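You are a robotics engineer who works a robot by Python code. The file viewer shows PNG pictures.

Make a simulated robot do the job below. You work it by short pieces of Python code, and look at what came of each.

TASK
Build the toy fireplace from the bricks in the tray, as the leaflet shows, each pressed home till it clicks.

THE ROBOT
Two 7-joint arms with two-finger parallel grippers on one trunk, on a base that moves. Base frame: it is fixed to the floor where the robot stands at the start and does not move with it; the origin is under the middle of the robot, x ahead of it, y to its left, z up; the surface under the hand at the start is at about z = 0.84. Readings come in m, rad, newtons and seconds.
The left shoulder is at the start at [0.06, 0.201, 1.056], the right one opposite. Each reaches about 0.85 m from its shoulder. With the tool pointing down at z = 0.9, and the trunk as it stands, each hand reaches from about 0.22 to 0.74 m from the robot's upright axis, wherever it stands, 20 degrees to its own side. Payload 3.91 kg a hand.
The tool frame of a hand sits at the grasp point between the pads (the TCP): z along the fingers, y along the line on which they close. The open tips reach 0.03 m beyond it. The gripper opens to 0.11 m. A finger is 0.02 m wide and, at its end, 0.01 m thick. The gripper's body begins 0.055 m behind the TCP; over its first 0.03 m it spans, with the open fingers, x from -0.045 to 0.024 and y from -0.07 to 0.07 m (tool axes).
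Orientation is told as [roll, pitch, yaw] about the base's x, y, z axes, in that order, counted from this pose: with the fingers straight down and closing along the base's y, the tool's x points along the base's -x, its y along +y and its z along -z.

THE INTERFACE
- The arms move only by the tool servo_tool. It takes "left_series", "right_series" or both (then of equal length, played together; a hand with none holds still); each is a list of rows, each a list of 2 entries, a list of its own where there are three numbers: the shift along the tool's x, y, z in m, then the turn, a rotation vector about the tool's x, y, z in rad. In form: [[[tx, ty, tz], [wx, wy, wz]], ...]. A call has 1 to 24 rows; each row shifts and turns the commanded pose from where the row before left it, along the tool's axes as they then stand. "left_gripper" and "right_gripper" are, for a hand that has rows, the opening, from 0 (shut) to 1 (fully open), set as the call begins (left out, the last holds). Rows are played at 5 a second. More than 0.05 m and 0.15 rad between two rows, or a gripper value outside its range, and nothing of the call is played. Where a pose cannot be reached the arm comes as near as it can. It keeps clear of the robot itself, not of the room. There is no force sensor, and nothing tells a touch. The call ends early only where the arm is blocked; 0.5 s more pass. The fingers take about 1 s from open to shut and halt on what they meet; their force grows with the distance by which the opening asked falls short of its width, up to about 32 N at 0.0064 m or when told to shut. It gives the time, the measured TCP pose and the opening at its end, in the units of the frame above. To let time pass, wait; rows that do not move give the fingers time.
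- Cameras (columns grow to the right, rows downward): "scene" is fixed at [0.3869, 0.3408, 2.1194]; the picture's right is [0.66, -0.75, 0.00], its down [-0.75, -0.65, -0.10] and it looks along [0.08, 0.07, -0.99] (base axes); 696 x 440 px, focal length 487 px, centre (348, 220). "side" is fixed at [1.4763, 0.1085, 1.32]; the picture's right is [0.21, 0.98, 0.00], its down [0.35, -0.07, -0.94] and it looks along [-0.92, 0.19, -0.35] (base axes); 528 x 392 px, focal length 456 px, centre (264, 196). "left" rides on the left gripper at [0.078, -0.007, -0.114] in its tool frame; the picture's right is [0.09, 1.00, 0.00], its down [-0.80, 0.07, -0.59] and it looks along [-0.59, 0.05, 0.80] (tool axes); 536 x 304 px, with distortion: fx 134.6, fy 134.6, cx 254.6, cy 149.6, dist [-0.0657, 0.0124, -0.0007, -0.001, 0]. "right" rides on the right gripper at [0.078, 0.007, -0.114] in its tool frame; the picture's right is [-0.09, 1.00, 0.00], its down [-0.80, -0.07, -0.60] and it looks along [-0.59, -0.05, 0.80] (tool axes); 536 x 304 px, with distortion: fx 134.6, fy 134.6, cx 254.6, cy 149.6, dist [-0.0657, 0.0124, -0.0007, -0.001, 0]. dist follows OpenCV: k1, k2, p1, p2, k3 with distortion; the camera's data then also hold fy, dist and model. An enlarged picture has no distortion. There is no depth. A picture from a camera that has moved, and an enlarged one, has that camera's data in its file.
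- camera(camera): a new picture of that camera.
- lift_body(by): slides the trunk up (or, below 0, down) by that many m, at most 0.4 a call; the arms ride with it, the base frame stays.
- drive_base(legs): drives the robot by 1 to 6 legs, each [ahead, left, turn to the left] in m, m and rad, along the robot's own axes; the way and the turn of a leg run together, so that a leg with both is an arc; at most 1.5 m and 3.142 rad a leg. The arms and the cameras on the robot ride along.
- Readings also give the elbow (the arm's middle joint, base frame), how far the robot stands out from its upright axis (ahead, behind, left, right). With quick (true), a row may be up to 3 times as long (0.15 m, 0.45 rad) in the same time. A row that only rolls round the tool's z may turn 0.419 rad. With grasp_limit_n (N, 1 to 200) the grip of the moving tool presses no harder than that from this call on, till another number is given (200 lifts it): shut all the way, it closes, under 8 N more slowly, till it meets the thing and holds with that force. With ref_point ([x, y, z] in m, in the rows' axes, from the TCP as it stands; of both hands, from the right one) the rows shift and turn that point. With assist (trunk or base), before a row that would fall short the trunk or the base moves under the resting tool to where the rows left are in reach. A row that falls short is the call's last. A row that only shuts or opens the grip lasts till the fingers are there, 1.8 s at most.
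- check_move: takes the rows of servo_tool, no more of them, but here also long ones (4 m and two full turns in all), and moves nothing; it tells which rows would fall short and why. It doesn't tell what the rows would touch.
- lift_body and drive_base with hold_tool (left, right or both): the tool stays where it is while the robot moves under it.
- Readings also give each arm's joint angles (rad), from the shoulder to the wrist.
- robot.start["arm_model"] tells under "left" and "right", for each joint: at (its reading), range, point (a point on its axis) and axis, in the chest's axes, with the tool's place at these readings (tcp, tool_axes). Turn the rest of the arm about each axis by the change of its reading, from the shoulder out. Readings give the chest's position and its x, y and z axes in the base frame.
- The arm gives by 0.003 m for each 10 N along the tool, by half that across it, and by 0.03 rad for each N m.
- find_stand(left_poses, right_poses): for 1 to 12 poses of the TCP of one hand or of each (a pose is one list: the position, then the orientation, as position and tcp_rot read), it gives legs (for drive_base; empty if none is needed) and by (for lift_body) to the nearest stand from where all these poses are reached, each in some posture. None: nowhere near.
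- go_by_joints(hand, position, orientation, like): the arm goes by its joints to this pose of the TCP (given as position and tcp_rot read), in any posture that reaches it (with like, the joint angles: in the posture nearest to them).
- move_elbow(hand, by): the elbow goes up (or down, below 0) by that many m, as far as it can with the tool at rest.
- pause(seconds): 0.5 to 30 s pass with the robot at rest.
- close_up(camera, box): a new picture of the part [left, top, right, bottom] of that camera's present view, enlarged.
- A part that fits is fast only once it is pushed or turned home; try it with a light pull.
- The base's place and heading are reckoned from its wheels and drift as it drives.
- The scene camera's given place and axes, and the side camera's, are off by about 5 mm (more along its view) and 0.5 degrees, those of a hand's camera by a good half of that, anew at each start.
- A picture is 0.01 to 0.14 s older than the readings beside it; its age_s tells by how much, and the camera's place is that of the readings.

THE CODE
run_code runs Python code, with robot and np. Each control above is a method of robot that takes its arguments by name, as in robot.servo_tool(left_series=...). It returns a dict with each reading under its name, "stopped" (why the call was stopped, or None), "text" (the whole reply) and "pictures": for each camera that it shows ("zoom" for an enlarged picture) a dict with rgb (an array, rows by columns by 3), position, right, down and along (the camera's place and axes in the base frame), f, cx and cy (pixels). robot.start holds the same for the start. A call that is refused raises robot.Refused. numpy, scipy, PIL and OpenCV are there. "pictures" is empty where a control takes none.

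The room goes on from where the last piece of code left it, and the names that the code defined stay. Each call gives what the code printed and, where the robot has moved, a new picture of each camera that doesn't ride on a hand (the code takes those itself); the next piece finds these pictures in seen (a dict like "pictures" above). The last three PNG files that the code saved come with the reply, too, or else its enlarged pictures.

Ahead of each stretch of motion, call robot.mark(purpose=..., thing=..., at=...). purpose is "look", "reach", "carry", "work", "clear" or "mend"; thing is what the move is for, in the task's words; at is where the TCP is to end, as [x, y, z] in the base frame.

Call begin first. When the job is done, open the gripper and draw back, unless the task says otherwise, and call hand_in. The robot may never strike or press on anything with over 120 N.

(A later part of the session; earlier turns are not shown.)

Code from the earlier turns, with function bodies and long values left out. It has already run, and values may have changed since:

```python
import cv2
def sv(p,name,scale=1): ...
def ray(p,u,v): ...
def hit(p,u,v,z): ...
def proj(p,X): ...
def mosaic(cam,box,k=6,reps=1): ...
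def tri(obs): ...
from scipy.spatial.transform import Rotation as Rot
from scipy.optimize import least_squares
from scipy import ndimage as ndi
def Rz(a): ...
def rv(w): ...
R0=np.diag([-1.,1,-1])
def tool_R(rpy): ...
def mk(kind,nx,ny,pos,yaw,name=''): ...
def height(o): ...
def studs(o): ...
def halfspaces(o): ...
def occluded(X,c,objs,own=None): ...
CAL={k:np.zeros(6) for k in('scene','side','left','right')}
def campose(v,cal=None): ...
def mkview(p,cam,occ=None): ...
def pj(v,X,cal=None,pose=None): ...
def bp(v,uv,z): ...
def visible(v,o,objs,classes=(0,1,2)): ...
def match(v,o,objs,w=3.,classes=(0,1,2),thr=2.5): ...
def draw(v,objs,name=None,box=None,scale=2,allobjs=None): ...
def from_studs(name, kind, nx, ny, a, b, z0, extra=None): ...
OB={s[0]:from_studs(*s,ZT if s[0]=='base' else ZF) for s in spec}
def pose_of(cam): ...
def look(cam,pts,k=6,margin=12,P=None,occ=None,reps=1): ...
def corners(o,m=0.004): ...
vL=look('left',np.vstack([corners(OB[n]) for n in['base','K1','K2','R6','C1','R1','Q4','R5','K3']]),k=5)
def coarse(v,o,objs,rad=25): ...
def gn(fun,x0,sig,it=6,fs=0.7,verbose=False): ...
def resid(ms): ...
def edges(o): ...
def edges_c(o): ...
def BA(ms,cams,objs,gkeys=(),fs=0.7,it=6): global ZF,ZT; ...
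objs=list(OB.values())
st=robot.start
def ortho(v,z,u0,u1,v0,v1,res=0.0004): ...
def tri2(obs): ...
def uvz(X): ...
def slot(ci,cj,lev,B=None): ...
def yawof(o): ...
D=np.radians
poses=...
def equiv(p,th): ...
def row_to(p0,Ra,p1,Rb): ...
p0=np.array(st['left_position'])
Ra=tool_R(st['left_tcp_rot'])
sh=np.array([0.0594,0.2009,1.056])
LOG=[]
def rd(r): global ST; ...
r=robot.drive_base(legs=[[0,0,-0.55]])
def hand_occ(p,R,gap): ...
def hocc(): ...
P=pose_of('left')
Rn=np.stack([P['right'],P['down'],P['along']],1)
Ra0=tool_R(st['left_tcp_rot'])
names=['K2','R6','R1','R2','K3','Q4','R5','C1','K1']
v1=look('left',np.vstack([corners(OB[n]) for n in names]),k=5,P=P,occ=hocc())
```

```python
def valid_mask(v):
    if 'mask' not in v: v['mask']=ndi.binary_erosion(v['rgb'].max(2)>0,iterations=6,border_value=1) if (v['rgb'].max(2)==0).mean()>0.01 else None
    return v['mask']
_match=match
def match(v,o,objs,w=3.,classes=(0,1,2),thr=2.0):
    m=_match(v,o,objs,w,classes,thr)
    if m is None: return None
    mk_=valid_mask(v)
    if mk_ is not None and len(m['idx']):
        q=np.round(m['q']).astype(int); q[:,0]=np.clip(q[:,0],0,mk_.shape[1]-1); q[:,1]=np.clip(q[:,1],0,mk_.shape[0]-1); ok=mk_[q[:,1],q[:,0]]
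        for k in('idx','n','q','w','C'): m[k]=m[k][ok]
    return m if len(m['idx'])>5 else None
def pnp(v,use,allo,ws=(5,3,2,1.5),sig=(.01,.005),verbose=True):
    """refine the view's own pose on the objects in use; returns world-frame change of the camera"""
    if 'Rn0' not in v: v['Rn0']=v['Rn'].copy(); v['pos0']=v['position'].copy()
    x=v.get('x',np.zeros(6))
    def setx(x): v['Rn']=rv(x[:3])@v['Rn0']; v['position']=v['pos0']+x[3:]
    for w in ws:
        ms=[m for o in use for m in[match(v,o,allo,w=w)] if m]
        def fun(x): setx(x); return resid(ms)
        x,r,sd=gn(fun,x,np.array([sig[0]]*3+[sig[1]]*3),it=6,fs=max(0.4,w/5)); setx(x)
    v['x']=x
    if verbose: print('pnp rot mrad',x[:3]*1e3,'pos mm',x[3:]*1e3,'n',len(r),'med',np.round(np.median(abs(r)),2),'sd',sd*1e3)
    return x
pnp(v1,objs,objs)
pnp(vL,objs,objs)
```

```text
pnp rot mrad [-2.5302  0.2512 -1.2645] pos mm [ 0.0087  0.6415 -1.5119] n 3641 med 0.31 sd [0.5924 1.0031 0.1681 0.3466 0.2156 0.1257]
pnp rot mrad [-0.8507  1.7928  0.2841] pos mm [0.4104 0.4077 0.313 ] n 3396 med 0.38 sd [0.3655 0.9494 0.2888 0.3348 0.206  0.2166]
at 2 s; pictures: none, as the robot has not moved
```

```python
CAMT=np.array([0.078,-0.007,-0.114])
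def toolR(yaw): return Rz(yaw)@R0
CP=np.array([0.4858,0.1693,1.0838]); CR=tool_R([0.0,0.002,-0.531])
def send(poses,grip=None,lim=None,check=False):
    """poses: list of (p,R) absolute commanded poses, one per row"""
    global CP,CR
    rows=[]; p,R=CP,CR
    for q,Q in poses: rows.append(row_to(p,R,q,Q)); p,R=np.array(q,float),Q
    if check: return robot.check_move(left_series=rows)['text']
    kw={}
    if grip is not None: kw['left_gripper']=float(np.clip(grip/0.11,0,1))
    if lim is not None: kw['grasp_limit_n']=lim
    r=robot.servo_tool(left_series=rows,**kw); CP,CR=p.copy(),R.copy(); rd(r); ST['CP']=CP.copy(); ST['CR']=CR.copy(); ST['text']=r['text']
    print('t',ST['t'],'rows',len(rows),'p',ST['p'],'err mm',np.round((ST['p']-CP)*1e3,1),'rot err mrad',np.round(Rot.from_matrix(ST['R']@CR.T).as_rotvec()*1e3,0),'gap',ST['gap'],'stopped',r['stopped'])
    return r
def smooth_path(pts,rad):
    pts=[np.array(p,float) for p in pts]; pts=[p for i,p in enumerate(pts) if i==0 or np.linalg.norm(p-pts[i-1])>1e-6]
    if len(pts)==1: pts=pts*2
    out=[pts[0]]
    for i in range(1,len(pts)-1):
        a,b,c=pts[i-1:i+2]; la=np.linalg.norm(b-a); lc=np.linalg.norm(c-b)
        ra=min(rad[0] if i==1 else rad[1],la*(0.6 if i==1 else 0.5)); rc=min(rad[1],lc*(0.6 if i==len(pts)-2 else 0.5))
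        A=b+(a-b)/la*ra; Cc=b+(c-b)/lc*rc
        for s in np.linspace(0,1,15): out.append((1-s)**2*A+2*s*(1-s)*b+s*s*Cc)
    out.append(pts[-1]); return np.array(out)
def plan(pts,Rend,dyaw=None,vmax=0.047,wmax=0.145,rot=(0.08,0.92),rad=(0.06,0.06),nmin=2,start=None):
    p0,Ra=start or (CP,CR)
    path=smooth_path([p0]+list(pts),rad); s=np.r_[0,np.cumsum(np.linalg.norm(np.diff(path,axis=0),axis=1))]
    dR=Rend@Ra.T
    y=np.arctan2(dR[1,0],dR[0,0]) if dyaw is None else dyaw
    rest=Rot.from_matrix(Rend@(Rz(y)@Ra).T).as_rotvec()
    for n in range(nmin,60):
        k=np.arange(1,n+1); vel=np.minimum(1,np.minimum((k-0.35)/2.6,(n+0.65-k)/3.2)); u=np.cumsum(vel)/vel.sum()
        f=np.clip((u-rot[0])/(rot[1]-rot[0]),0,1)
        if np.max(np.diff(np.r_[0,u]))*s[-1]<=vmax and np.max(np.diff(np.r_[0,f]))*np.hypot(y,np.linalg.norm(rest))<=wmax: break
    return [(np.array([np.interp(a*s[-1],s,path[:,j]) for j in range(3)]),rv(rest*b)@Rz(y*b)@Ra) for a,b in zip(u,f)]
o=OB['K3']; tgt=o['t']+[0,0,0.0237+0.016+0.03]
ps=plan([tgt+[0,0,0.05],tgt],toolR(yawof(o)),rot=(0,0.95)); print(len(ps),send(ps,check=True))
robot.mark(purpose='reach',thing='black 2x4 brick',at=(o['t']+[0,0,0.038]).tolist())
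r=send(ps,grip=0.038); print(r['text'])
P=pose_of('left'); sv(P,'a.png',2)
v2=look('left',np.vstack([corners(OB[n],0.01) for n in ['K3','Q4','R5','R2','Q1']]),k=4,P=P,occ=hocc()); v2['ST']=ST
print(v2['rgb'].shape); draw(v2,objs,'b.png',scale=1)
```

```text
10 every row is in reach
t 4.8 rows 10 p [0.5006 0.1074 0.918 ] err mm [-1.2  0.1  3.6] rot err mrad [-3.  3. -3.] gap 0.0385 stopped None
t: 4.8
left_position: [0.5006, 0.1074, 0.918]
left_tcp_rot: [-0.002, 0.004, 0.37]
left_finger_gap: 0.0385
left_joint angles: [0.176, 0.318, -0.195, 1.991, -0.389, 0.752, 0.817]
left_elbow: [0.3076, 0.2023, 1.3526]
right_position: [0.3057, -0.2203, 1.1531]
right_tcp_rot: [-0.003, 0.004, -0.531]
right_finger_gap: 0.1099
right_joint angles: [-0.744, 0.33, -0.068, 1.541, -0.25, 1.499, 0.724]
right_elbow: [0.0018, -0.2798, 1.3824]
left joints allow a turn about the tool's z of: [4.189, -3.316]
trunk travel left (down, up): [-0.5, 0.09]
robot x, y, heading: [0.0009, -0.0022, -0.53]
stands out: [0.437, 0.287, 0.4, 0.312]
chest position: [0.0007, 0.0, 1.0556]
chest axes: [[0.8623, -0.5064, -0.0014], [0.5064, 0.8623, -0.0006], [0.0016, -0.0002, 1.0]]
(795, 679, 3)
at 5 s; pictures: scene, side, a.png, b.png
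```

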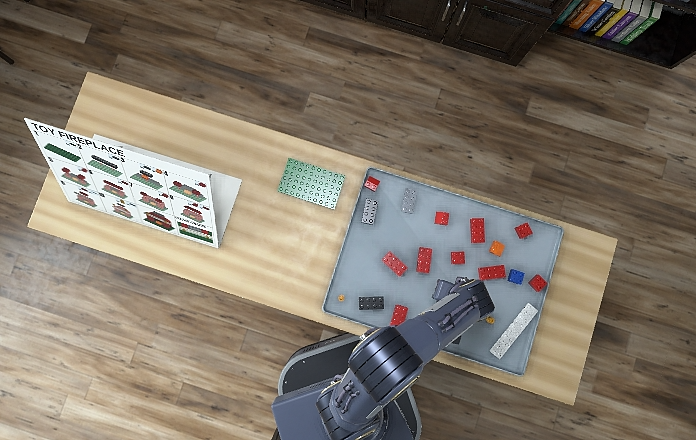

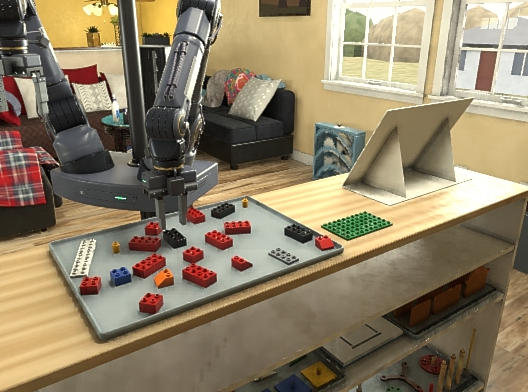

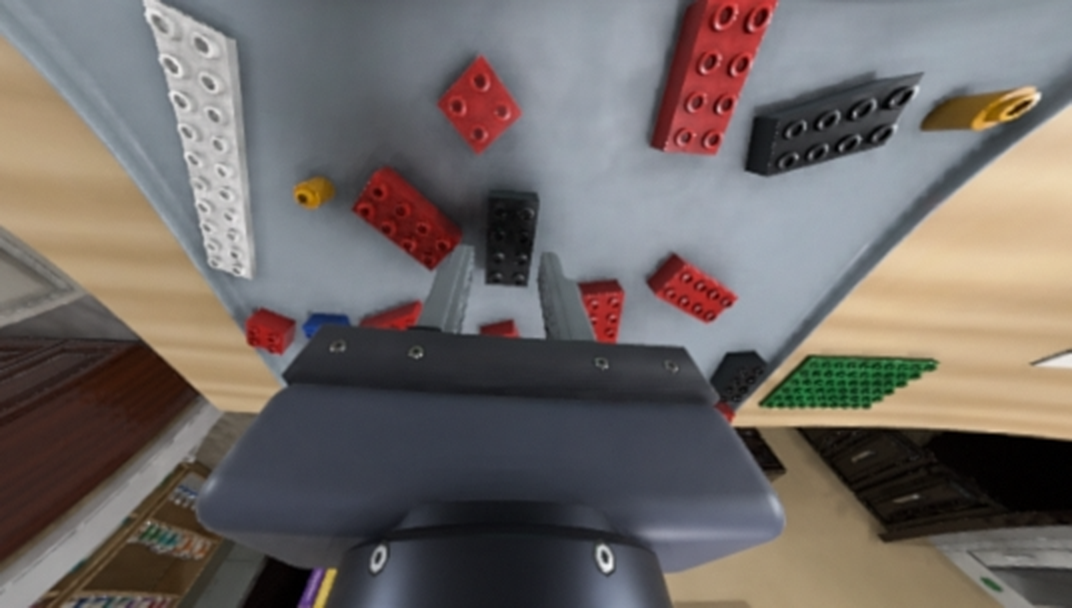

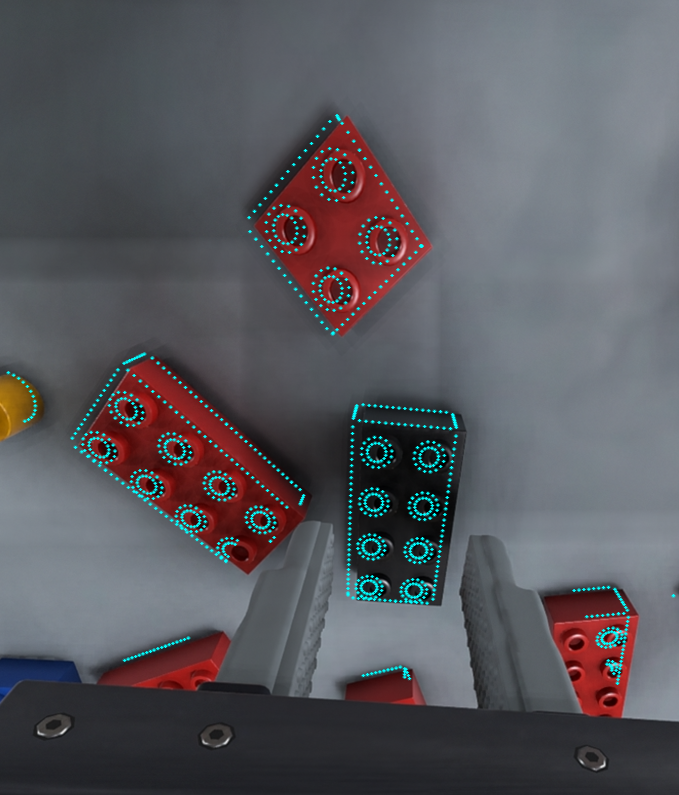

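```python
def pnp_init(v,use,allo,rad=14):
    if 'Rn0' not in v: v['Rn0']=v['Rn'].copy(); v['pos0']=v['position'].copy()
    ms=[m for o in use for m in[coarse(v,o,allo,rad)] if m]
    def setx(x): v['Rn']=rv(x[:3])@v['Rn0']; v['position']=v['pos0']+x[3:]
    def fun(x): setx(x); return resid(ms)
    x,r,sd=gn(fun,v.get('x',np.zeros(6)),np.array([.003]*3+[.004]*3),it=6,fs=2); setx(x); v['x']=x
    return [(m['o']['name'],tuple(m['d'].tolist())) for m in ms]
print(pnp_init(v2,[OB[n] for n in('K3','Q4','R5')],objs)); pnp(v2,objs,objs,ws=(3,2,1.5))
v2w=look('left',np.vstack([corners(OB[n],0.005) for n in ['C2','Q4','R5','R1','K2','base','B']]),k=2.2,P=P,occ=hocc()); v2w['ST']=ST
v2w['x']=v2['x'].copy(); v2w['Rn0']=v2w['Rn'].copy(); v2w['pos0']=v2w['position'].copy(); v2w['Rn']=v2['Rn'].copy(); v2w['position']=v2['position'].copy()
pnp(v2w,objs,objs,ws=(3,2,1.5)); draw(v2w,objs,'a.png',scale=1.3)
for v in(v1,v2,v2w):
    s_=v['ST']; Rc,c=campose(v); print('reported cam in tool',(v['pos0']-s_['p'])@s_['R'],'true cam in tool(read)',(c-s_['p'])@s_['R'], 'rot',Rot.from_matrix(s_['R'].T@Rc).as_rotvec())
tip=ST['p']+[0,0,-0.03]
vf=look('side',[tip+[0,-.05,-.05],tip+[0,.05,.07]]); sv(vf,'b.png',3)
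vh=look('left',[ST['p']+ST['R']@np.array(q) for q in[(0.02,-.04,.04),(0.02,.04,.04),(-.015,.04,0),(-.015,-.04,0)]],P=P); sv(vh,'c.png',3)
for k in('Rn','position'): vh[k]=v2[k].copy()
```

```text
[('K3', (10, 2)), ('Q4', (11, 1)), ('R5', (9, 3))]
pnp rot mrad [-4.9048  0.1311 -4.5781] pos mm [ 1.0573 -1.6711 -1.118 ] n 1076 med 0.27 sd [1.2864 1.6001 0.5819 0.2632 0.2394 0.1801]
pnp rot mrad [-5.2363 -0.3973 -4.5625] pos mm [ 1.0153 -1.6617 -1.1203] n 4006 med 0.33 sd [0.2018 0.7476 0.1991 0.1551 0.0578 0.0746]
reported cam in tool [ 0.0784 -0.0068 -0.1127] true cam in tool(read) [ 0.0776 -0.0047 -0.1116] rot [-0.5141 -0.4736  1.4302]
reported cam in tool [ 0.0782 -0.0073 -0.1122] true cam in tool(read) [ 0.0766 -0.0077 -0.1114] rot [-0.5124 -0.4695  1.4321]
reported cam in tool [ 0.0782 -0.0073 -0.1122] true cam in tool(read) [ 0.0766 -0.0076 -0.1114] rot [-0.5123 -0.4702  1.4318]
at 5 s; pictures: a.png, b.png, c.png
```

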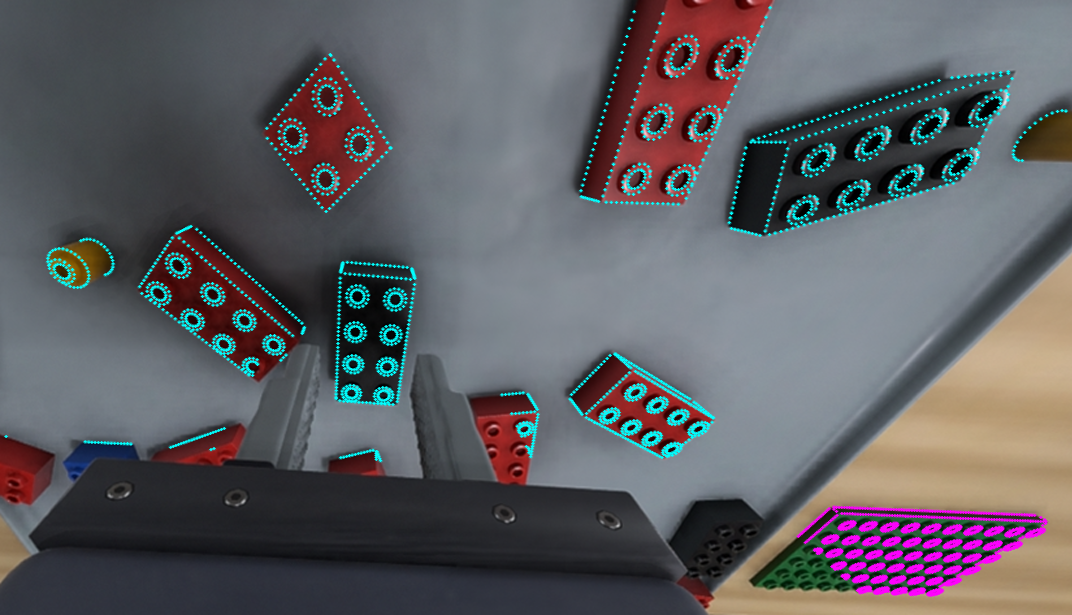

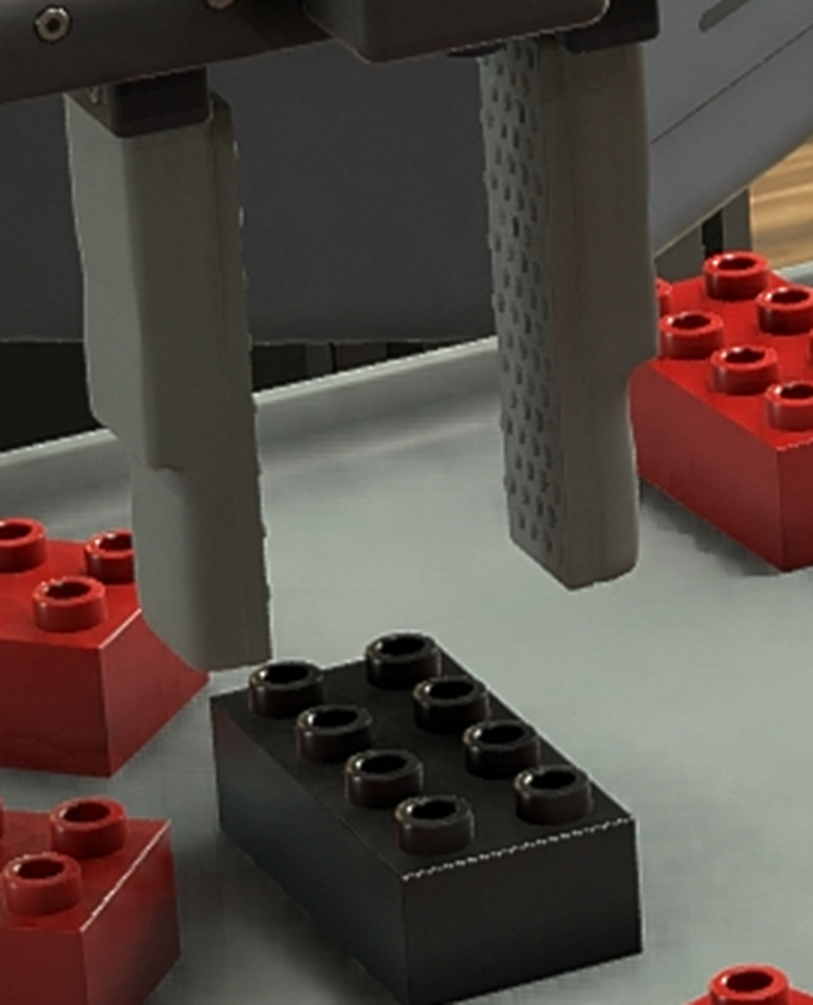

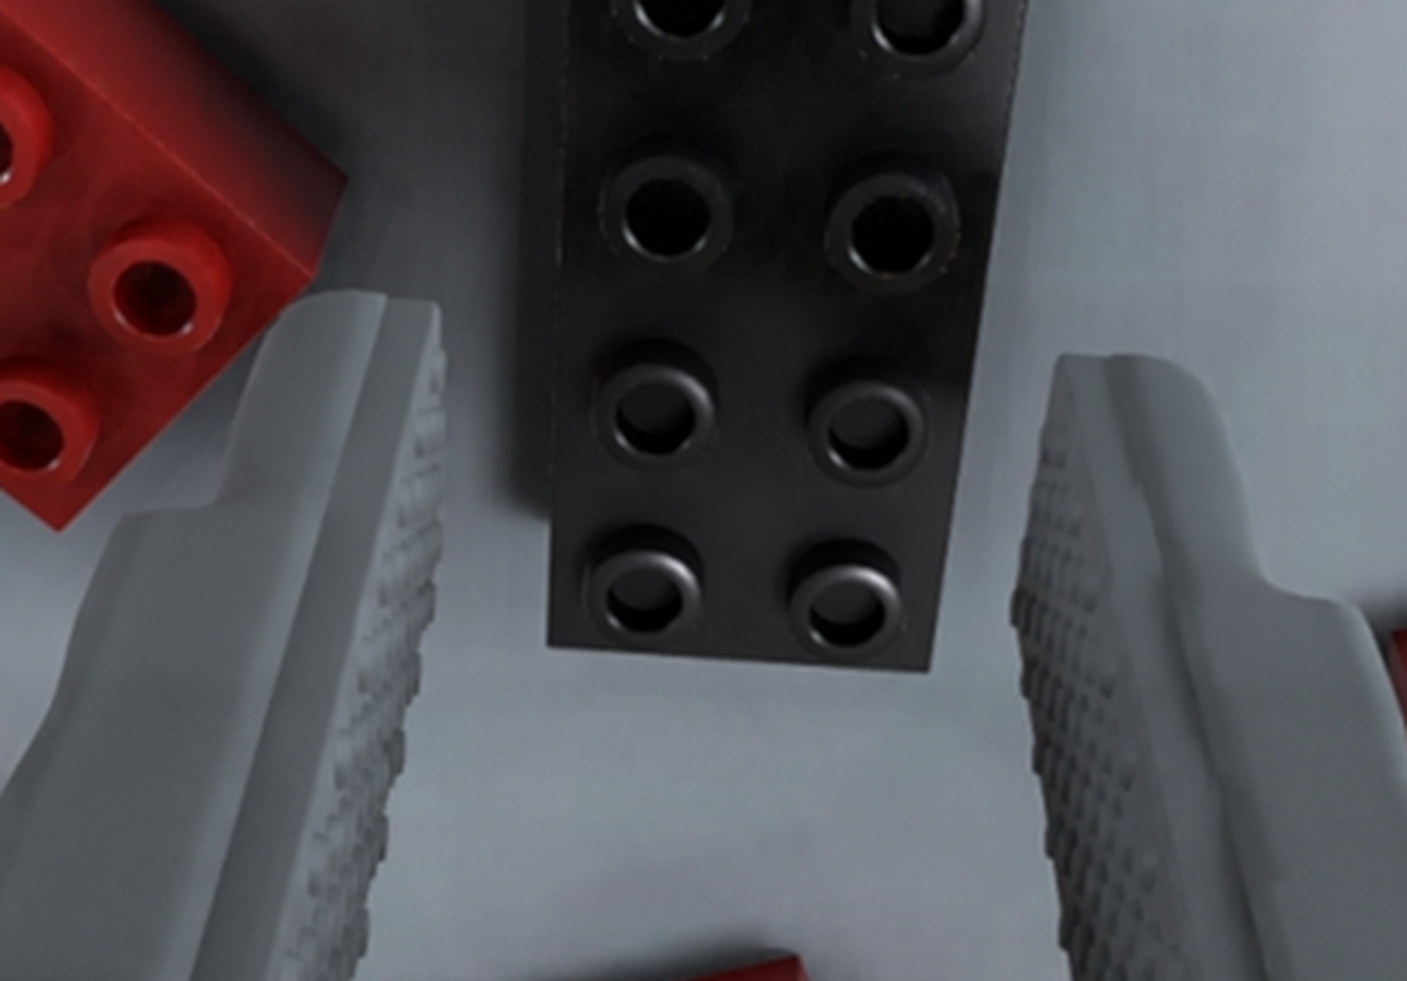

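```python
c3=lambda u,v_:(np.array([u,v_])+0.5)/3-0.5
obs=[(vh,c3(437,302),(1,-1)),(vh,c3(1058,355),(1,1)),(vf,c3(272,661),(-1,-1)),(vf,c3(571,591),(-1,1)),(vf,c3(510,539),(1,1))]
def f(x):
    R=Rz(x[5])@ST['R']
    return np.r_[np.concatenate([pj(v,x[:3]+R@np.array([sx*x[3],sy*x[4],0.03]))-uv for v,uv,(sx,sy) in obs]),x[5]/0.003]
s=least_squares(f,np.r_[ST['p'],0.01,0.019,0]); print(s.x,s.fun,ST['p'],CP)
Rc,c=campose(v2w); print('cam in tool',(c-s.x[:3])@ST['R'])
print('K3 in tool',(OB['K3']['t']-s.x[:3])@ST['R'])
# forward kinematics from the joint readings
AM=st['arm_model']['left']
def fk(q):
    T=np.eye(4)
    for i in range(7):
        a=np.array(AM['axis'][i]); a/=np.linalg.norm(a); p=np.array(AM['point'][i]); Ri=rv(a*(q[i]-AM['at'][i])); Ti=np.eye(4); Ti[:3,:3]=Ri; Ti[:3,3]=p-Ri@p; T=T@Ti
    return T[:3,:3]@np.array(AM['tcp'])+T[:3,3], T[:3,:3]@np.array(AM['tool_axes']).T
p,R=fk(ST['q']); Cx=np.array(r['chest axes']).T; print(Cx@p+ST['chest'], Rot.from_matrix(Cx@R@R0.T).as_euler('xyz'))
```

```text
[ 0.5034  0.1057  0.9165  0.0096  0.0201 -0.0012] [-0.0212  0.6834  0.0174 -0.6972 -0.0233  0.1854 -0.0667 -0.0895  0.097  -0.1207 -0.3965] [0.5006 0.1074 0.918 ] [0.5018 0.1073 0.9144]
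cam in tool [ 0.0786 -0.0051 -0.1129]
K3 in tool [0.0006 0.0022 0.0718]
[0.4986 0.1065 0.9182] [-0.0029  0.0033  0.3694]
at 5 s; pictures: none, as the robot has not moved
```

```python
HE_t=(c-s.x[:3])@ST['R']; HE_R=ST['R'].T@Rc
def tcp_of(v):
    Rc,c=campose(v); R=Rc@HE_R.T; return c-R@HE_t,R
def sync(v):
    global CP,CR
    p,R=tcp_of(v); print('true-cmd mm',np.round((p-CP)*1e3,2),'mrad',np.round(Rot.from_matrix(R@CR.T).as_rotvec()*1e3,1),'true-read mm',np.round((p-ST['p'])*1e3,2),'mrad',np.round(Rot.from_matrix(R@ST['R'].T).as_rotvec()*1e3,1))
    CP,CR=p,R
def place_cam(v,p,R):
    """set a hand view's pose from a believed tool pose"""
    Rc=R@HE_R; c=p+R@HE_t; cal=CAL['left']; v['Rn']=Rc@rv(cal[:3]).T; v['position']=c-v['Rn']@cal[3:]
    v['Rn0']=v['Rn'].copy(); v['pos0']=v['position'].copy(); v['x']=np.zeros(6); v['occ']=hand_occ(p,R,ST['gap'])
sync(v2w)
o=OB['K3']; tgt=o['t']+[0,0,0.038]; Rg=toolR(yawof(o))
send([(tgt+[0,0,0.026],Rg),(tgt+[0,0,0.012],Rg),(tgt+[0,0,0.003],Rg),(tgt,Rg)])
send([(CP,CR)],grip=0)
def hview(pts,k=6,reps=1):
    P=pose_of('left'); v=look('left',pts,k=k,P=P,reps=reps); v['rep']=(v['Rn'].copy(),v['position'].copy()); place_cam(v,CP,CR); v['ST']=ST; return v
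def tbox(x0,x1,y,z0=0.015,z1=0.045): return np.array([CP+CR@np.array([x,s*y,z]) for x in(x0,x1) for s in(-1,1) for z in(z0,z1)])
v3=hview(tbox(-0.035,0.09,0.07),k=4)
others=[q for q in objs if q is not o]
print(pnp_init(v3,[OB[n] for n in('Q4','R5')],objs)); pnp(v3,others,objs,ws=(3,2,1.5)); p,R=tcp_of(v3); print((p-CP)*1e3,Rot.from_matrix(R@CR.T).as_rotvec()*1e3)
draw(v3,objs,'a.png',scale=1.5)
```

```text
true-cmd mm [ 1.54 -1.59  2.07] mrad [-3.3  3.  -2.7] true-read mm [ 2.77 -1.69 -1.52] mrad [-0.  0.  0.]
t 5.9 rows 4 p [0.5003 0.1088 0.8837] err mm [-1.5  1.5  1. ] rot err mrad [ 3. -3. -3.] gap 0.0385 stopped None
t 6.7 rows 1 p [0.4998 0.1092 0.8838] err mm [-2.   1.9  1.1] rot err mrad [3. 0. 2.] gap 0.0306 stopped None
[('Q4', (-5, 1)), ('R5', (-4, 1))]
pnp rot mrad [ 2.0732 -1.1337  1.7277] pos mm [-0.768   0.3455 -0.6024] n 696 med 0.25 sd [0.843  1.5703 0.4631 0.2149 0.1388 0.1319]
[-0.7017  0.703  -0.4474] [ 2.0732 -1.1337  1.7277]
at 7 s; pictures: scene, side, a.png
```

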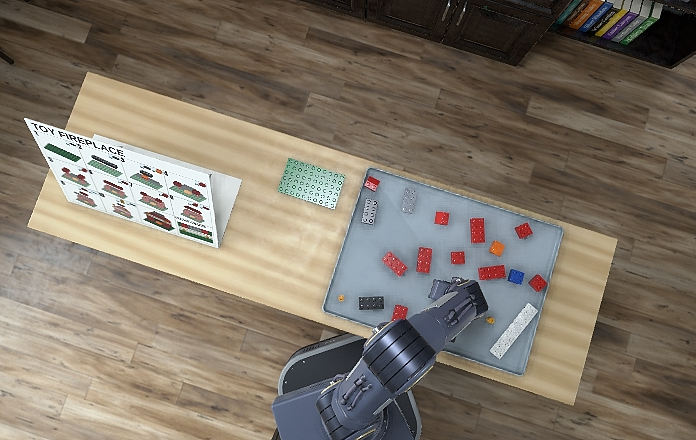

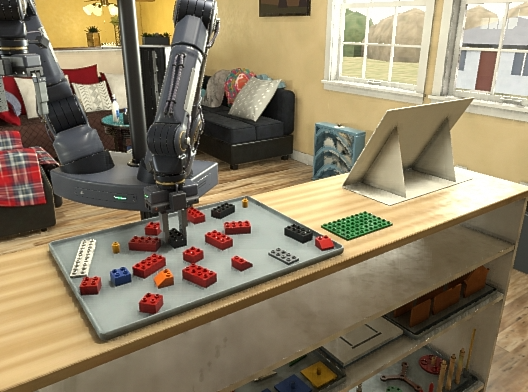

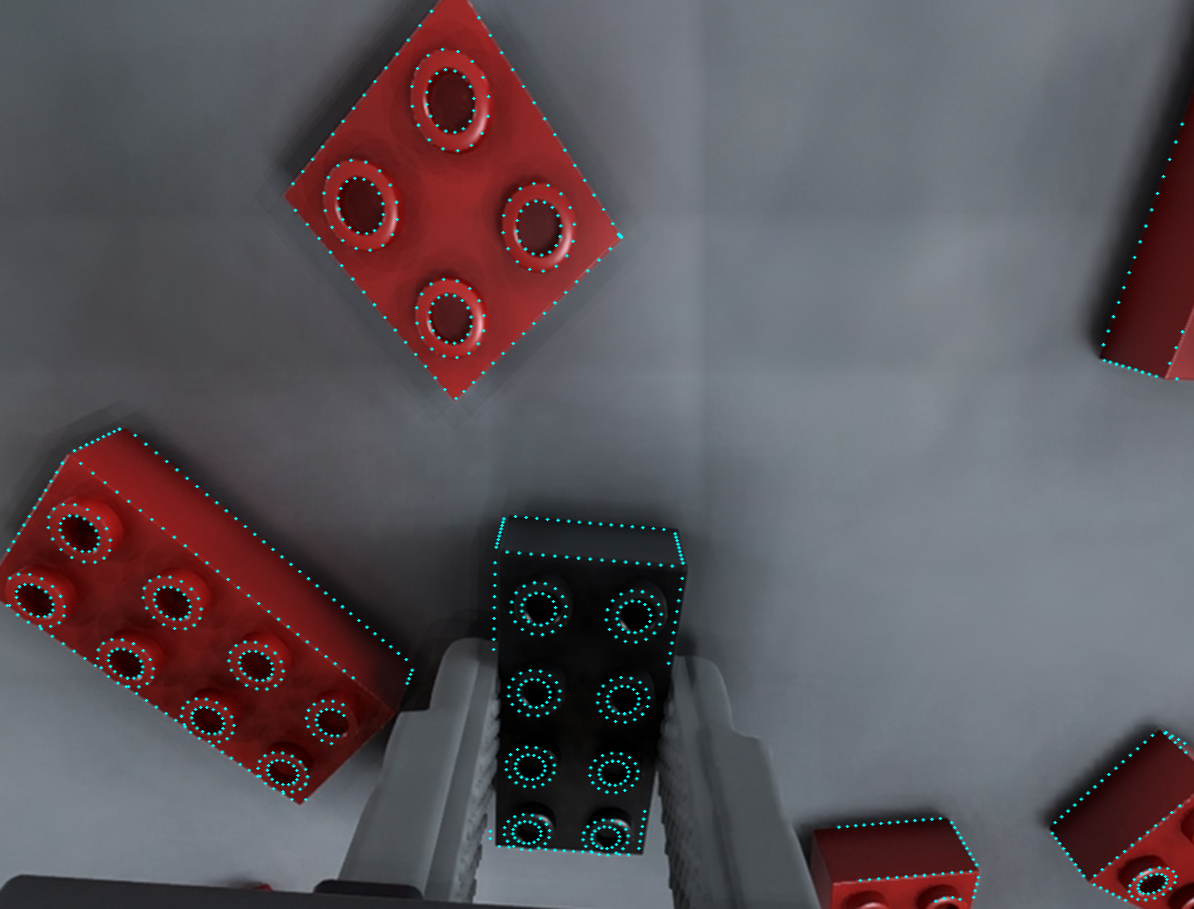

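```python
def fit_obj(o,views,allo,ws=(4,2.5,1.5),sig=(.01,.01,.05,.003,.003,.002),parts=None,verbose=True,thr=1.2,classes=(0,1,2)):
    """rigid refit of o (and parts that ride with it); x = world rotvec about its centre, world shift"""
    grp=[o]+list(parts or []); base=[(q['t'].copy(),q['R'].copy()) for q in grp]; c0=o['t']+o['R']@[0,0,height(o)/2]
    def setx(x):
        Q=rv(x[:3])
        for q,(t,R) in zip(grp,base): q['t']=c0+Q@(t-c0)+x[3:]; q['R']=Q@R
    x=np.zeros(6)
    for w in ws:
        ms=[m for v in views for q in grp for m in[match(v,q,allo,w=w,thr=thr,classes=classes)] if m]
        if not ms: print('no matches',o['name']); return None
        def fun(x): setx(x); return resid(ms)
        x,r,sd=gn(fun,x,np.array(sig,float),it=6,fs=max(0.4,w/5)); setx(x)
    if verbose: print('fit',o['name'],'rot mrad',np.round(x[:3]*1e3,1),'pos mm',np.round(x[3:]*1e3,2),'n',[(m['v']['cam'],len(m['idx'])) for m in ms][:4],'med',np.round(np.median(abs(r)),2),'sd',np.round(sd*1e3,2))
    return x
sync(v3)
vs3=look('side',corners(o,0.01))
fit_obj(o,[v3,vs3],objs,sig=(.003,.003,.05,.003,.003,.0003))
def in_hand(o,p=None,R=None):
    p=CP if p is None else p; R=CR if R is None else R
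    return R.T@(o['t']-p), R.T@o['R']
HT,HR=in_hand(o); print('in hand',HT*1e3,Rot.from_matrix(HR@R0.T).as_rotvec()*1e3)
def tool_for(t,R): 
    Rt=R@HR.T; return t-Rt@HT,Rt
TR=OB['base']['R']@Rz(np.pi); TT=slot(2.5,4.5,0)
ph,Rh=tool_for(TT+[0,0,0.0045+0.005],TR); print(ph,np.degrees(Rot.from_matrix(Rh@R0.T).as_euler('xyz')))
zc=0.935
ps=plan([np.r_[CP[:2],zc],np.r_[ph[:2],zc],ph],Rh); print(len(ps),send(ps,check=True))
robot.mark(purpose='carry',thing='black 2x4 brick',at=(ph-[0,0,0.0095]).tolist())
r=send(ps); print(ST['q'],ST['elbow'])
def ride(o): o['t']=CP+CR@HT; o['R']=CR@HR
ride(o)
v4=hview(np.vstack([corners(OB['base']),corners(o)]),k=5)
draw(v4,objs,'a.png',scale=1.5)
vs4=look('side',np.vstack([corners(OB['base']),corners(o,0.01)])); draw(vs4,objs,'b.png',scale=2.5)
```

```text
true-cmd mm [-0.7   0.7  -0.45] mrad [ 2.1 -1.1  1.7] true-read mm [ 1.33 -1.2  -1.53] mrad [-1.1 -1.3 -0.6]
fit K3 rot mrad [-0.6 -0.1  6.2] pos mm [-0.64  0.68  0.08] n [('left', 341), ('side', 362)] med 0.29 sd [2.58 2.17 2.18 0.06 0.06 0.06]
in hand [ 0.0171 -0.1057 37.4679] [ 2.1301  1.9062 -4.472 ]
[0.5087 0.6041 0.8919] [  0.1223  -0.1089 112.617 ]
16 every row is in reach
t 10.3 rows 16 p [0.5065 0.6052 0.8923] err mm [-2.2  1.1  0.4] rot err mrad [ 4. -3. -1.] gap 0.0306 stopped None
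[ 1.187  0.75  -0.557  0.935  0.386  1.187  0.866] [0.3746 0.3465 1.2131]
at 10 s; pictures: scene, side, a.png, b.png
```

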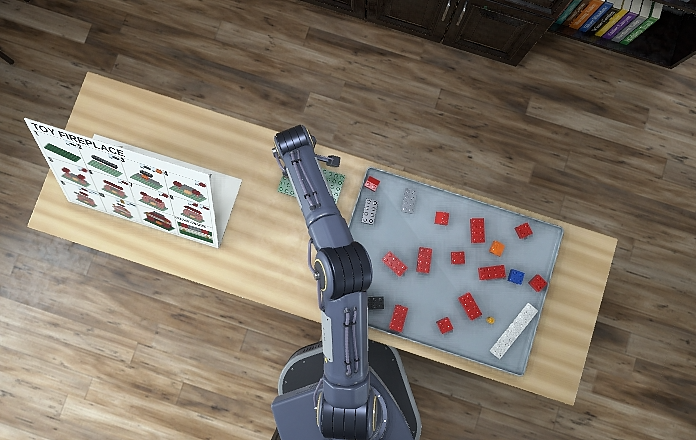

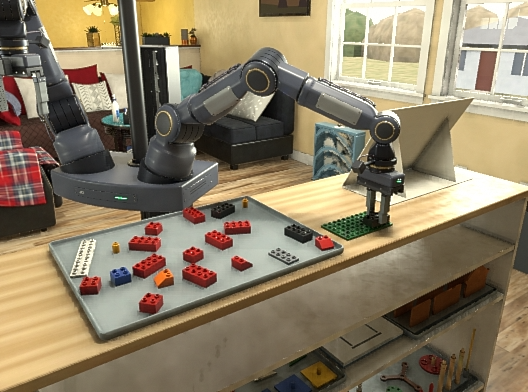

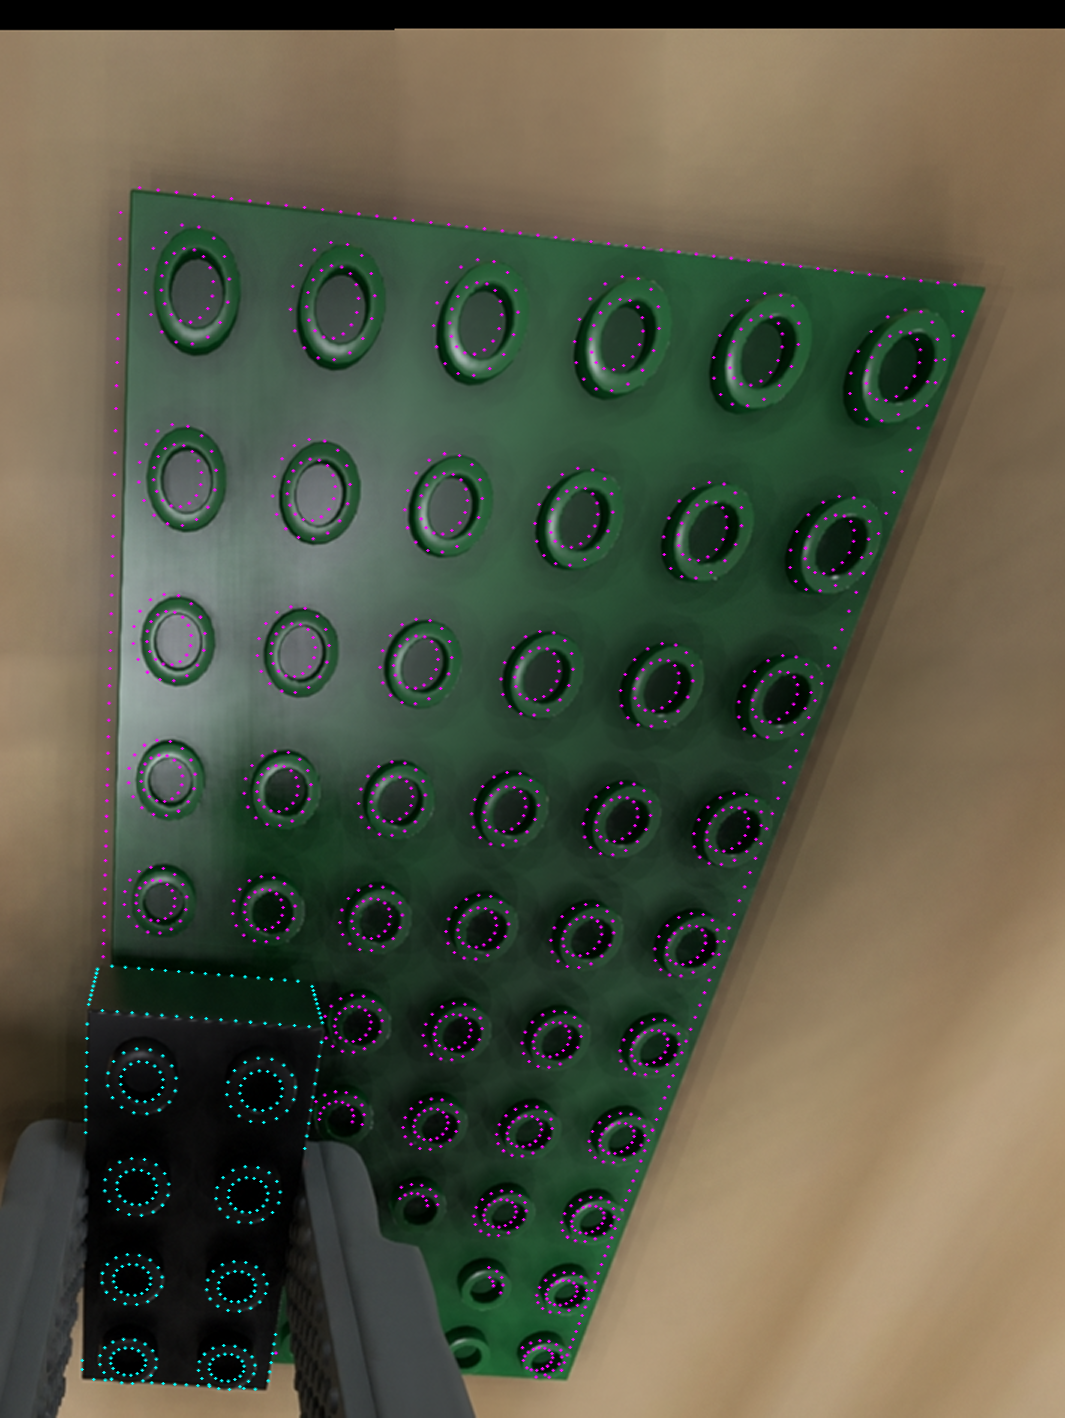

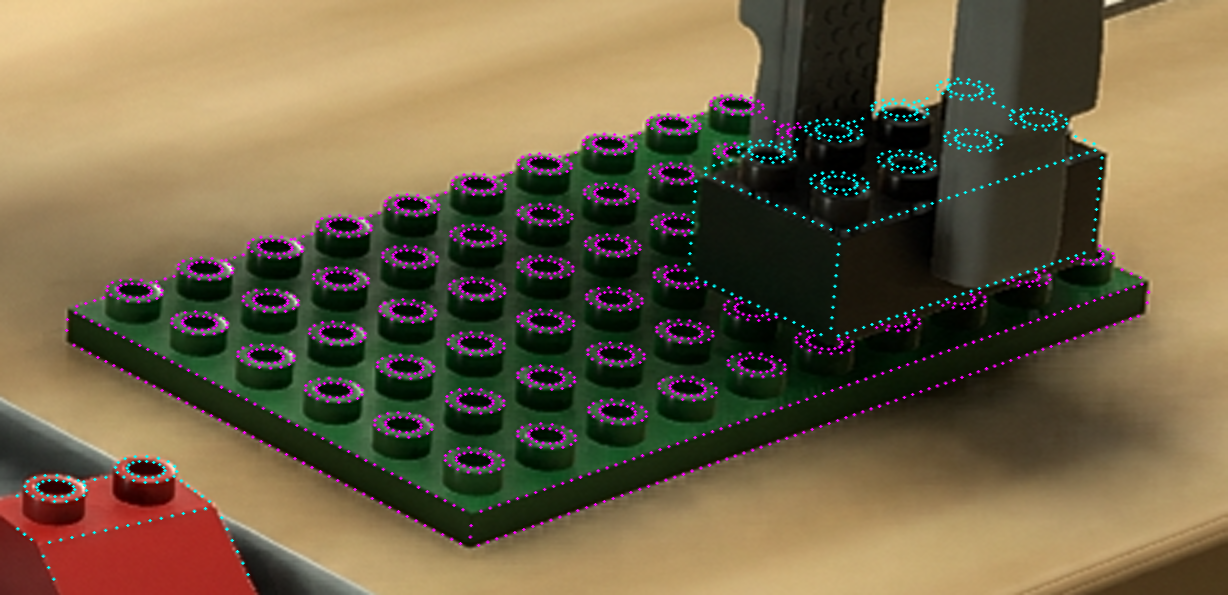

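```python
BASE=OB['base']
pnp(v4,[BASE],objs,ws=(8,5,3,2,1.5)); sync(v4); ride(o); v4['occ']=hocc2=hand_occ(CP,CR,ST['gap']); vs4['occ']=hocc2
def rel(o,TT,TR):
    d=BASE['R'].T@(o['t']-TT); w=BASE['R'].T@Rot.from_matrix(o['R']@TR.T).as_rotvec()
    print('offset from seat (u,v,z) mm',np.round(d*1e3,2),'rot mrad',np.round(w*1e3,1)); return d,w
rel(o,TT,TR)
for vs in([v4],[vs4],[v4,vs4]):
    ride(o); fit_obj(o,vs,objs,ws=(2.5,1.5),sig=(.005,.005,.005,.001,.001,.001)); rel(o,TT,TR)
im=draw(v4,objs,None,box=[0,560,420,950],scale=3); sv((255*(im/255.)**0.6).astype(np.uint8),'a.png')
```

```text
pnp rot mrad [-1.3002  6.0671 -1.2816] pos mm [1.8337 0.4618 1.5784] n 1195 med 0.69 sd [2.3787 2.6805 0.6367 0.4314 0.3916 0.1881]
true-cmd mm [1.24 0.36 1.71] mrad [-1.3  6.1 -1.3] true-read mm [ 3.44 -0.71  1.32] mrad [-4.8  9.1 -0.7]
offset from seat (u,v,z) mm [ 0.1   1.06 11.21] rot mrad [-6.1  1.2 -1.3]
fit K3 rot mrad [-1.3 -0.2 -0.9] pos mm [-0.15  0.02  0.01] n [('left', 216)] med 0.33 sd [3.61 4.25 2.52 0.1  0.15 0.26]
offset from seat (u,v,z) mm [ 0.04  0.93 11.22] rot mrad [-6.5 -0.1 -2.2]
fit K3 rot mrad [0.4 0.1 0.5] pos mm [ 0.02 -0.12 -0.2 ] n [('side', 203)] med 0.55 sd [4.36 4.6  4.24 0.82 0.44 0.4 ]
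offset from seat (u,v,z) mm [ 0.22  1.03 11.01] rot mrad [-6.1  1.5 -0.8]
fit K3 rot mrad [ 0.1  0.9 -0.6] pos mm [-0.22  0.14 -0.23] n [('left', 217), ('side', 200)] med 0.44 sd [3.16 3.91 2.42 0.08 0.09 0.13]
offset from seat (u,v,z) mm [-0.12  0.9  10.99] rot mrad [-6.9  1.6 -1.8]
at 10 s; pictures: a.png
```

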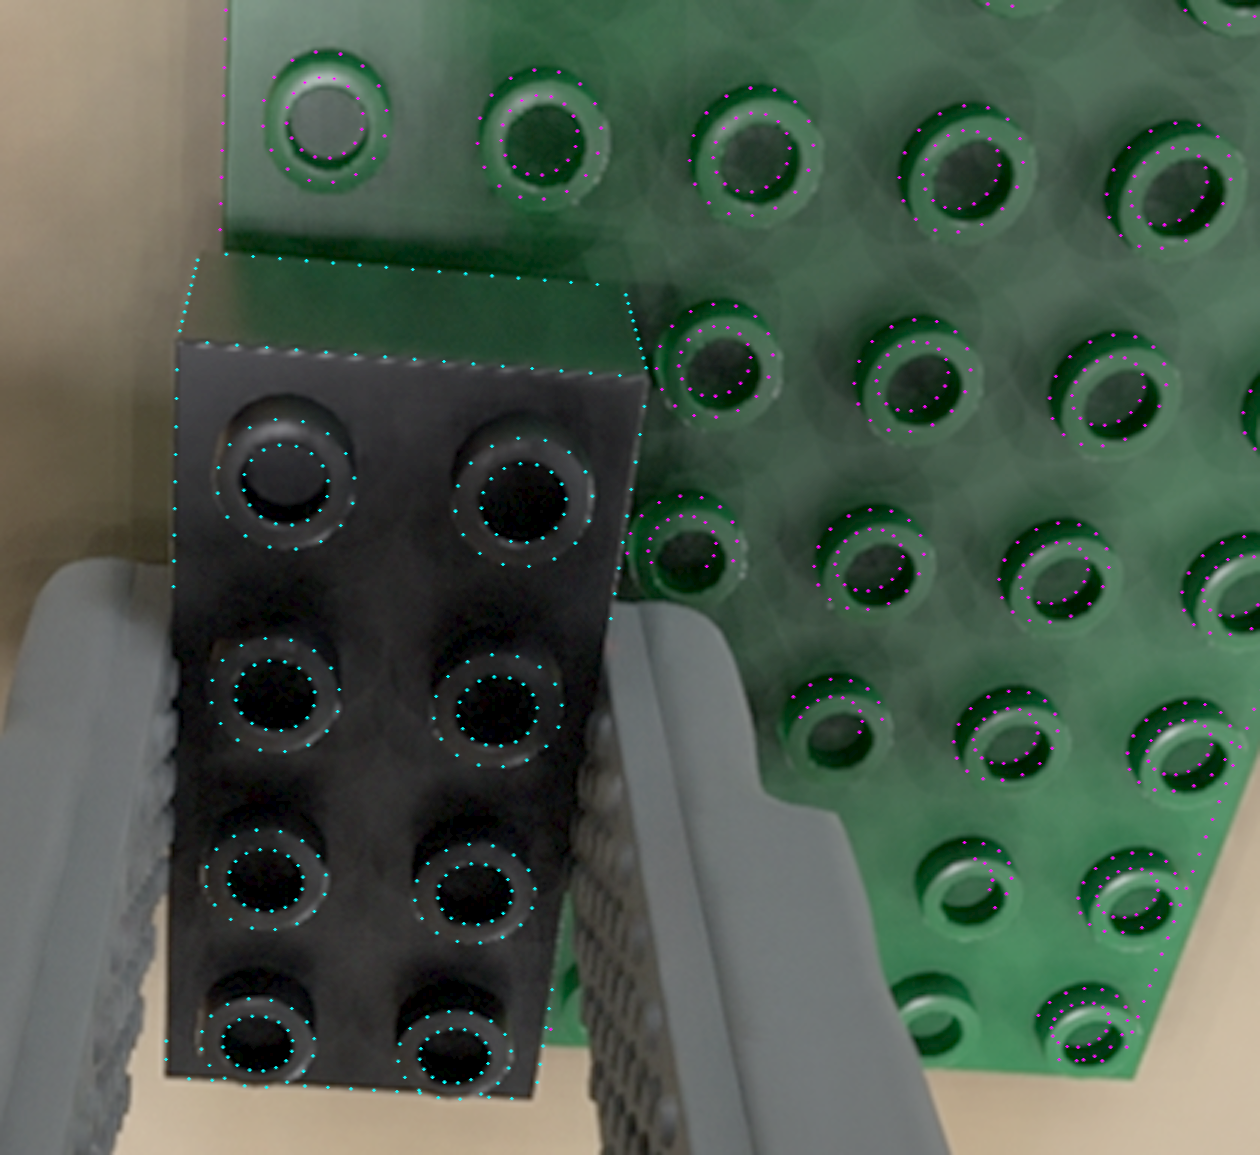

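```python
def coarse_parts(v,o,objs,rad=14,cell=0.034):
    """coarse shift for each patch of a large body"""
    idx,X,T,C,uv=visible(v,o,objs)
    if len(idx)<10: return []
    Pl=edges(o)[0][idx]; key=np.floor((Pl[:,0]+o['nx']*0.008+1e-4)/0.032).clip(0,(o['nx']-1)//2)*10+np.floor((Pl[:,1]+o['ny']*0.008+1e-4)/0.048).clip(0,(o['ny']-1)//3)
    if o['nx']<=4: key=key*0
    X=X[idx];T=T[idx];uv=uv[idx]
    t=pj(v,X+T*1e-4)-uv; t/=np.linalg.norm(t,axis=1)[:,None]+1e-12; n=np.stack([-t[:,1],t[:,0]],1)
    if 'gx' not in v:
        b=cv2.GaussianBlur(v['img'],(0,0),0.8); v['gx']=cv2.Sobel(b,cv2.CV_32F,1,0)/8; v['gy']=cv2.Sobel(b,cv2.CV_32F,0,1)/8
    gx=np.pad(v['gx'],((rad,rad),(rad,rad),(0,0))); gy=np.pad(v['gy'],((rad,rad),(rad,rad),(0,0))); out=[]
    for kk in np.unique(key):
        s=key==kk
        if s.sum()<50: continue
        sc=np.zeros((2*rad+1,2*rad+1))
        for (u,w_),nn in zip(np.round(uv[s]).astype(int),n[s]):
            a=gx[w_:w_+2*rad+1,u:u+2*rad+1]*nn[0]+gy[w_:w_+2*rad+1,u:u+2*rad+1]*nn[1]
            sc+=np.sqrt(np.minimum(np.linalg.norm(a,axis=2),10))
        k=np.unravel_index(sc.argmax(),sc.shape); d=np.array([k[1]-rad,k[0]-rad])
        out.append(dict(v=v,o=o,idx=idx[s],n=n[s],q=uv[s]+d,w=np.ones(s.sum()),C=C[idx][s],d=d))
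    return out
def pnp_init(v,use,allo,rad=14):
    if 'Rn0' not in v: v['Rn0']=v['Rn'].copy(); v['pos0']=v['position'].copy()
    ms=[m for o in use for m in coarse_parts(v,o,allo,rad)]
    def setx(x): v['Rn']=rv(x[:3])@v['Rn0']; v['position']=v['pos0']+x[3:]
    def fun(x): setx(x); return resid(ms)
    x,r,sd=gn(fun,v.get('x',np.zeros(6)),np.array([.001]*3+[.003]*3),it=9,fs=1.5); setx(x); v['x']=x
    return [(m['o']['name'],tuple(m['d'].tolist())) for m in ms]
CP,CR=ST['CP'].copy(),ST['CR'].copy(); place_cam(v4,CP,CR); ride(o)
print(pnp_init(v4,[BASE],objs)); pnp(v4,[BASE],objs,ws=(2.5,2,1.5)); sync(v4); ride(o); v4['occ']=vs4['occ']=hand_occ(CP,CR,ST['gap'])
rel(o,TT,TR)
for vs in([v4],[v4,vs4]):
    ride(o); fit_obj(o,vs,objs,ws=(2.5,1.5),sig=(.005,.005,.005,.001,.001,.001)); rel(o,TT,TR)
im=draw(v4,objs,None,box=[0,100,710,950],scale=1.8); sv((255*(im/255.)**0.6).astype(np.uint8),'a.png')
draw(vs4,objs,'b.png',scale=2.5)
```

```text
[('base', (6, 2)), ('base', (6, 1)), ('base', (6, 2)), ('base', (6, 2)), ('base', (7, 2)), ('base', (6, 3)), ('base', (8, 2)), ('base', (7, 2))]
pnp rot mrad [-0.4501  1.26   -2.3184] pos mm [ 1.4586  0.282  -0.7523] n 1479 med 0.35 sd [1.3786 1.6583 0.4343 0.2595 0.2292 0.1342]
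true-cmd mm [ 1.48  0.32 -0.74] mrad [-0.5  1.3 -2.3] true-read mm [ 3.68 -0.76 -1.13] mrad [-4.   4.3 -1.8]
offset from seat (u,v,z) mm [0.28 1.44 8.76] rot mrad [-1.3  0.1 -2.3]
fit K3 rot mrad [-1.3 -0.2 -0.9] pos mm [-0.15  0.02  0.01] n [('left', 216)] med 0.33 sd [3.61 4.25 2.52 0.1  0.15 0.26]
offset from seat (u,v,z) mm [0.21 1.31 8.77] rot mrad [-1.7 -1.2 -3.2]
fit K3 rot mrad [-1.2 -0.2 -0.9] pos mm [-0.15 -0.03  0.08] n [('left', 214), ('side', 234)] med 0.37 sd [2.99 3.82 2.42 0.08 0.07 0.1 ]
offset from seat (u,v,z) mm [0.26 1.29 8.85] rot mrad [-1.6 -1.1 -3.2]
at 10 s; pictures: a.png, b.png
```

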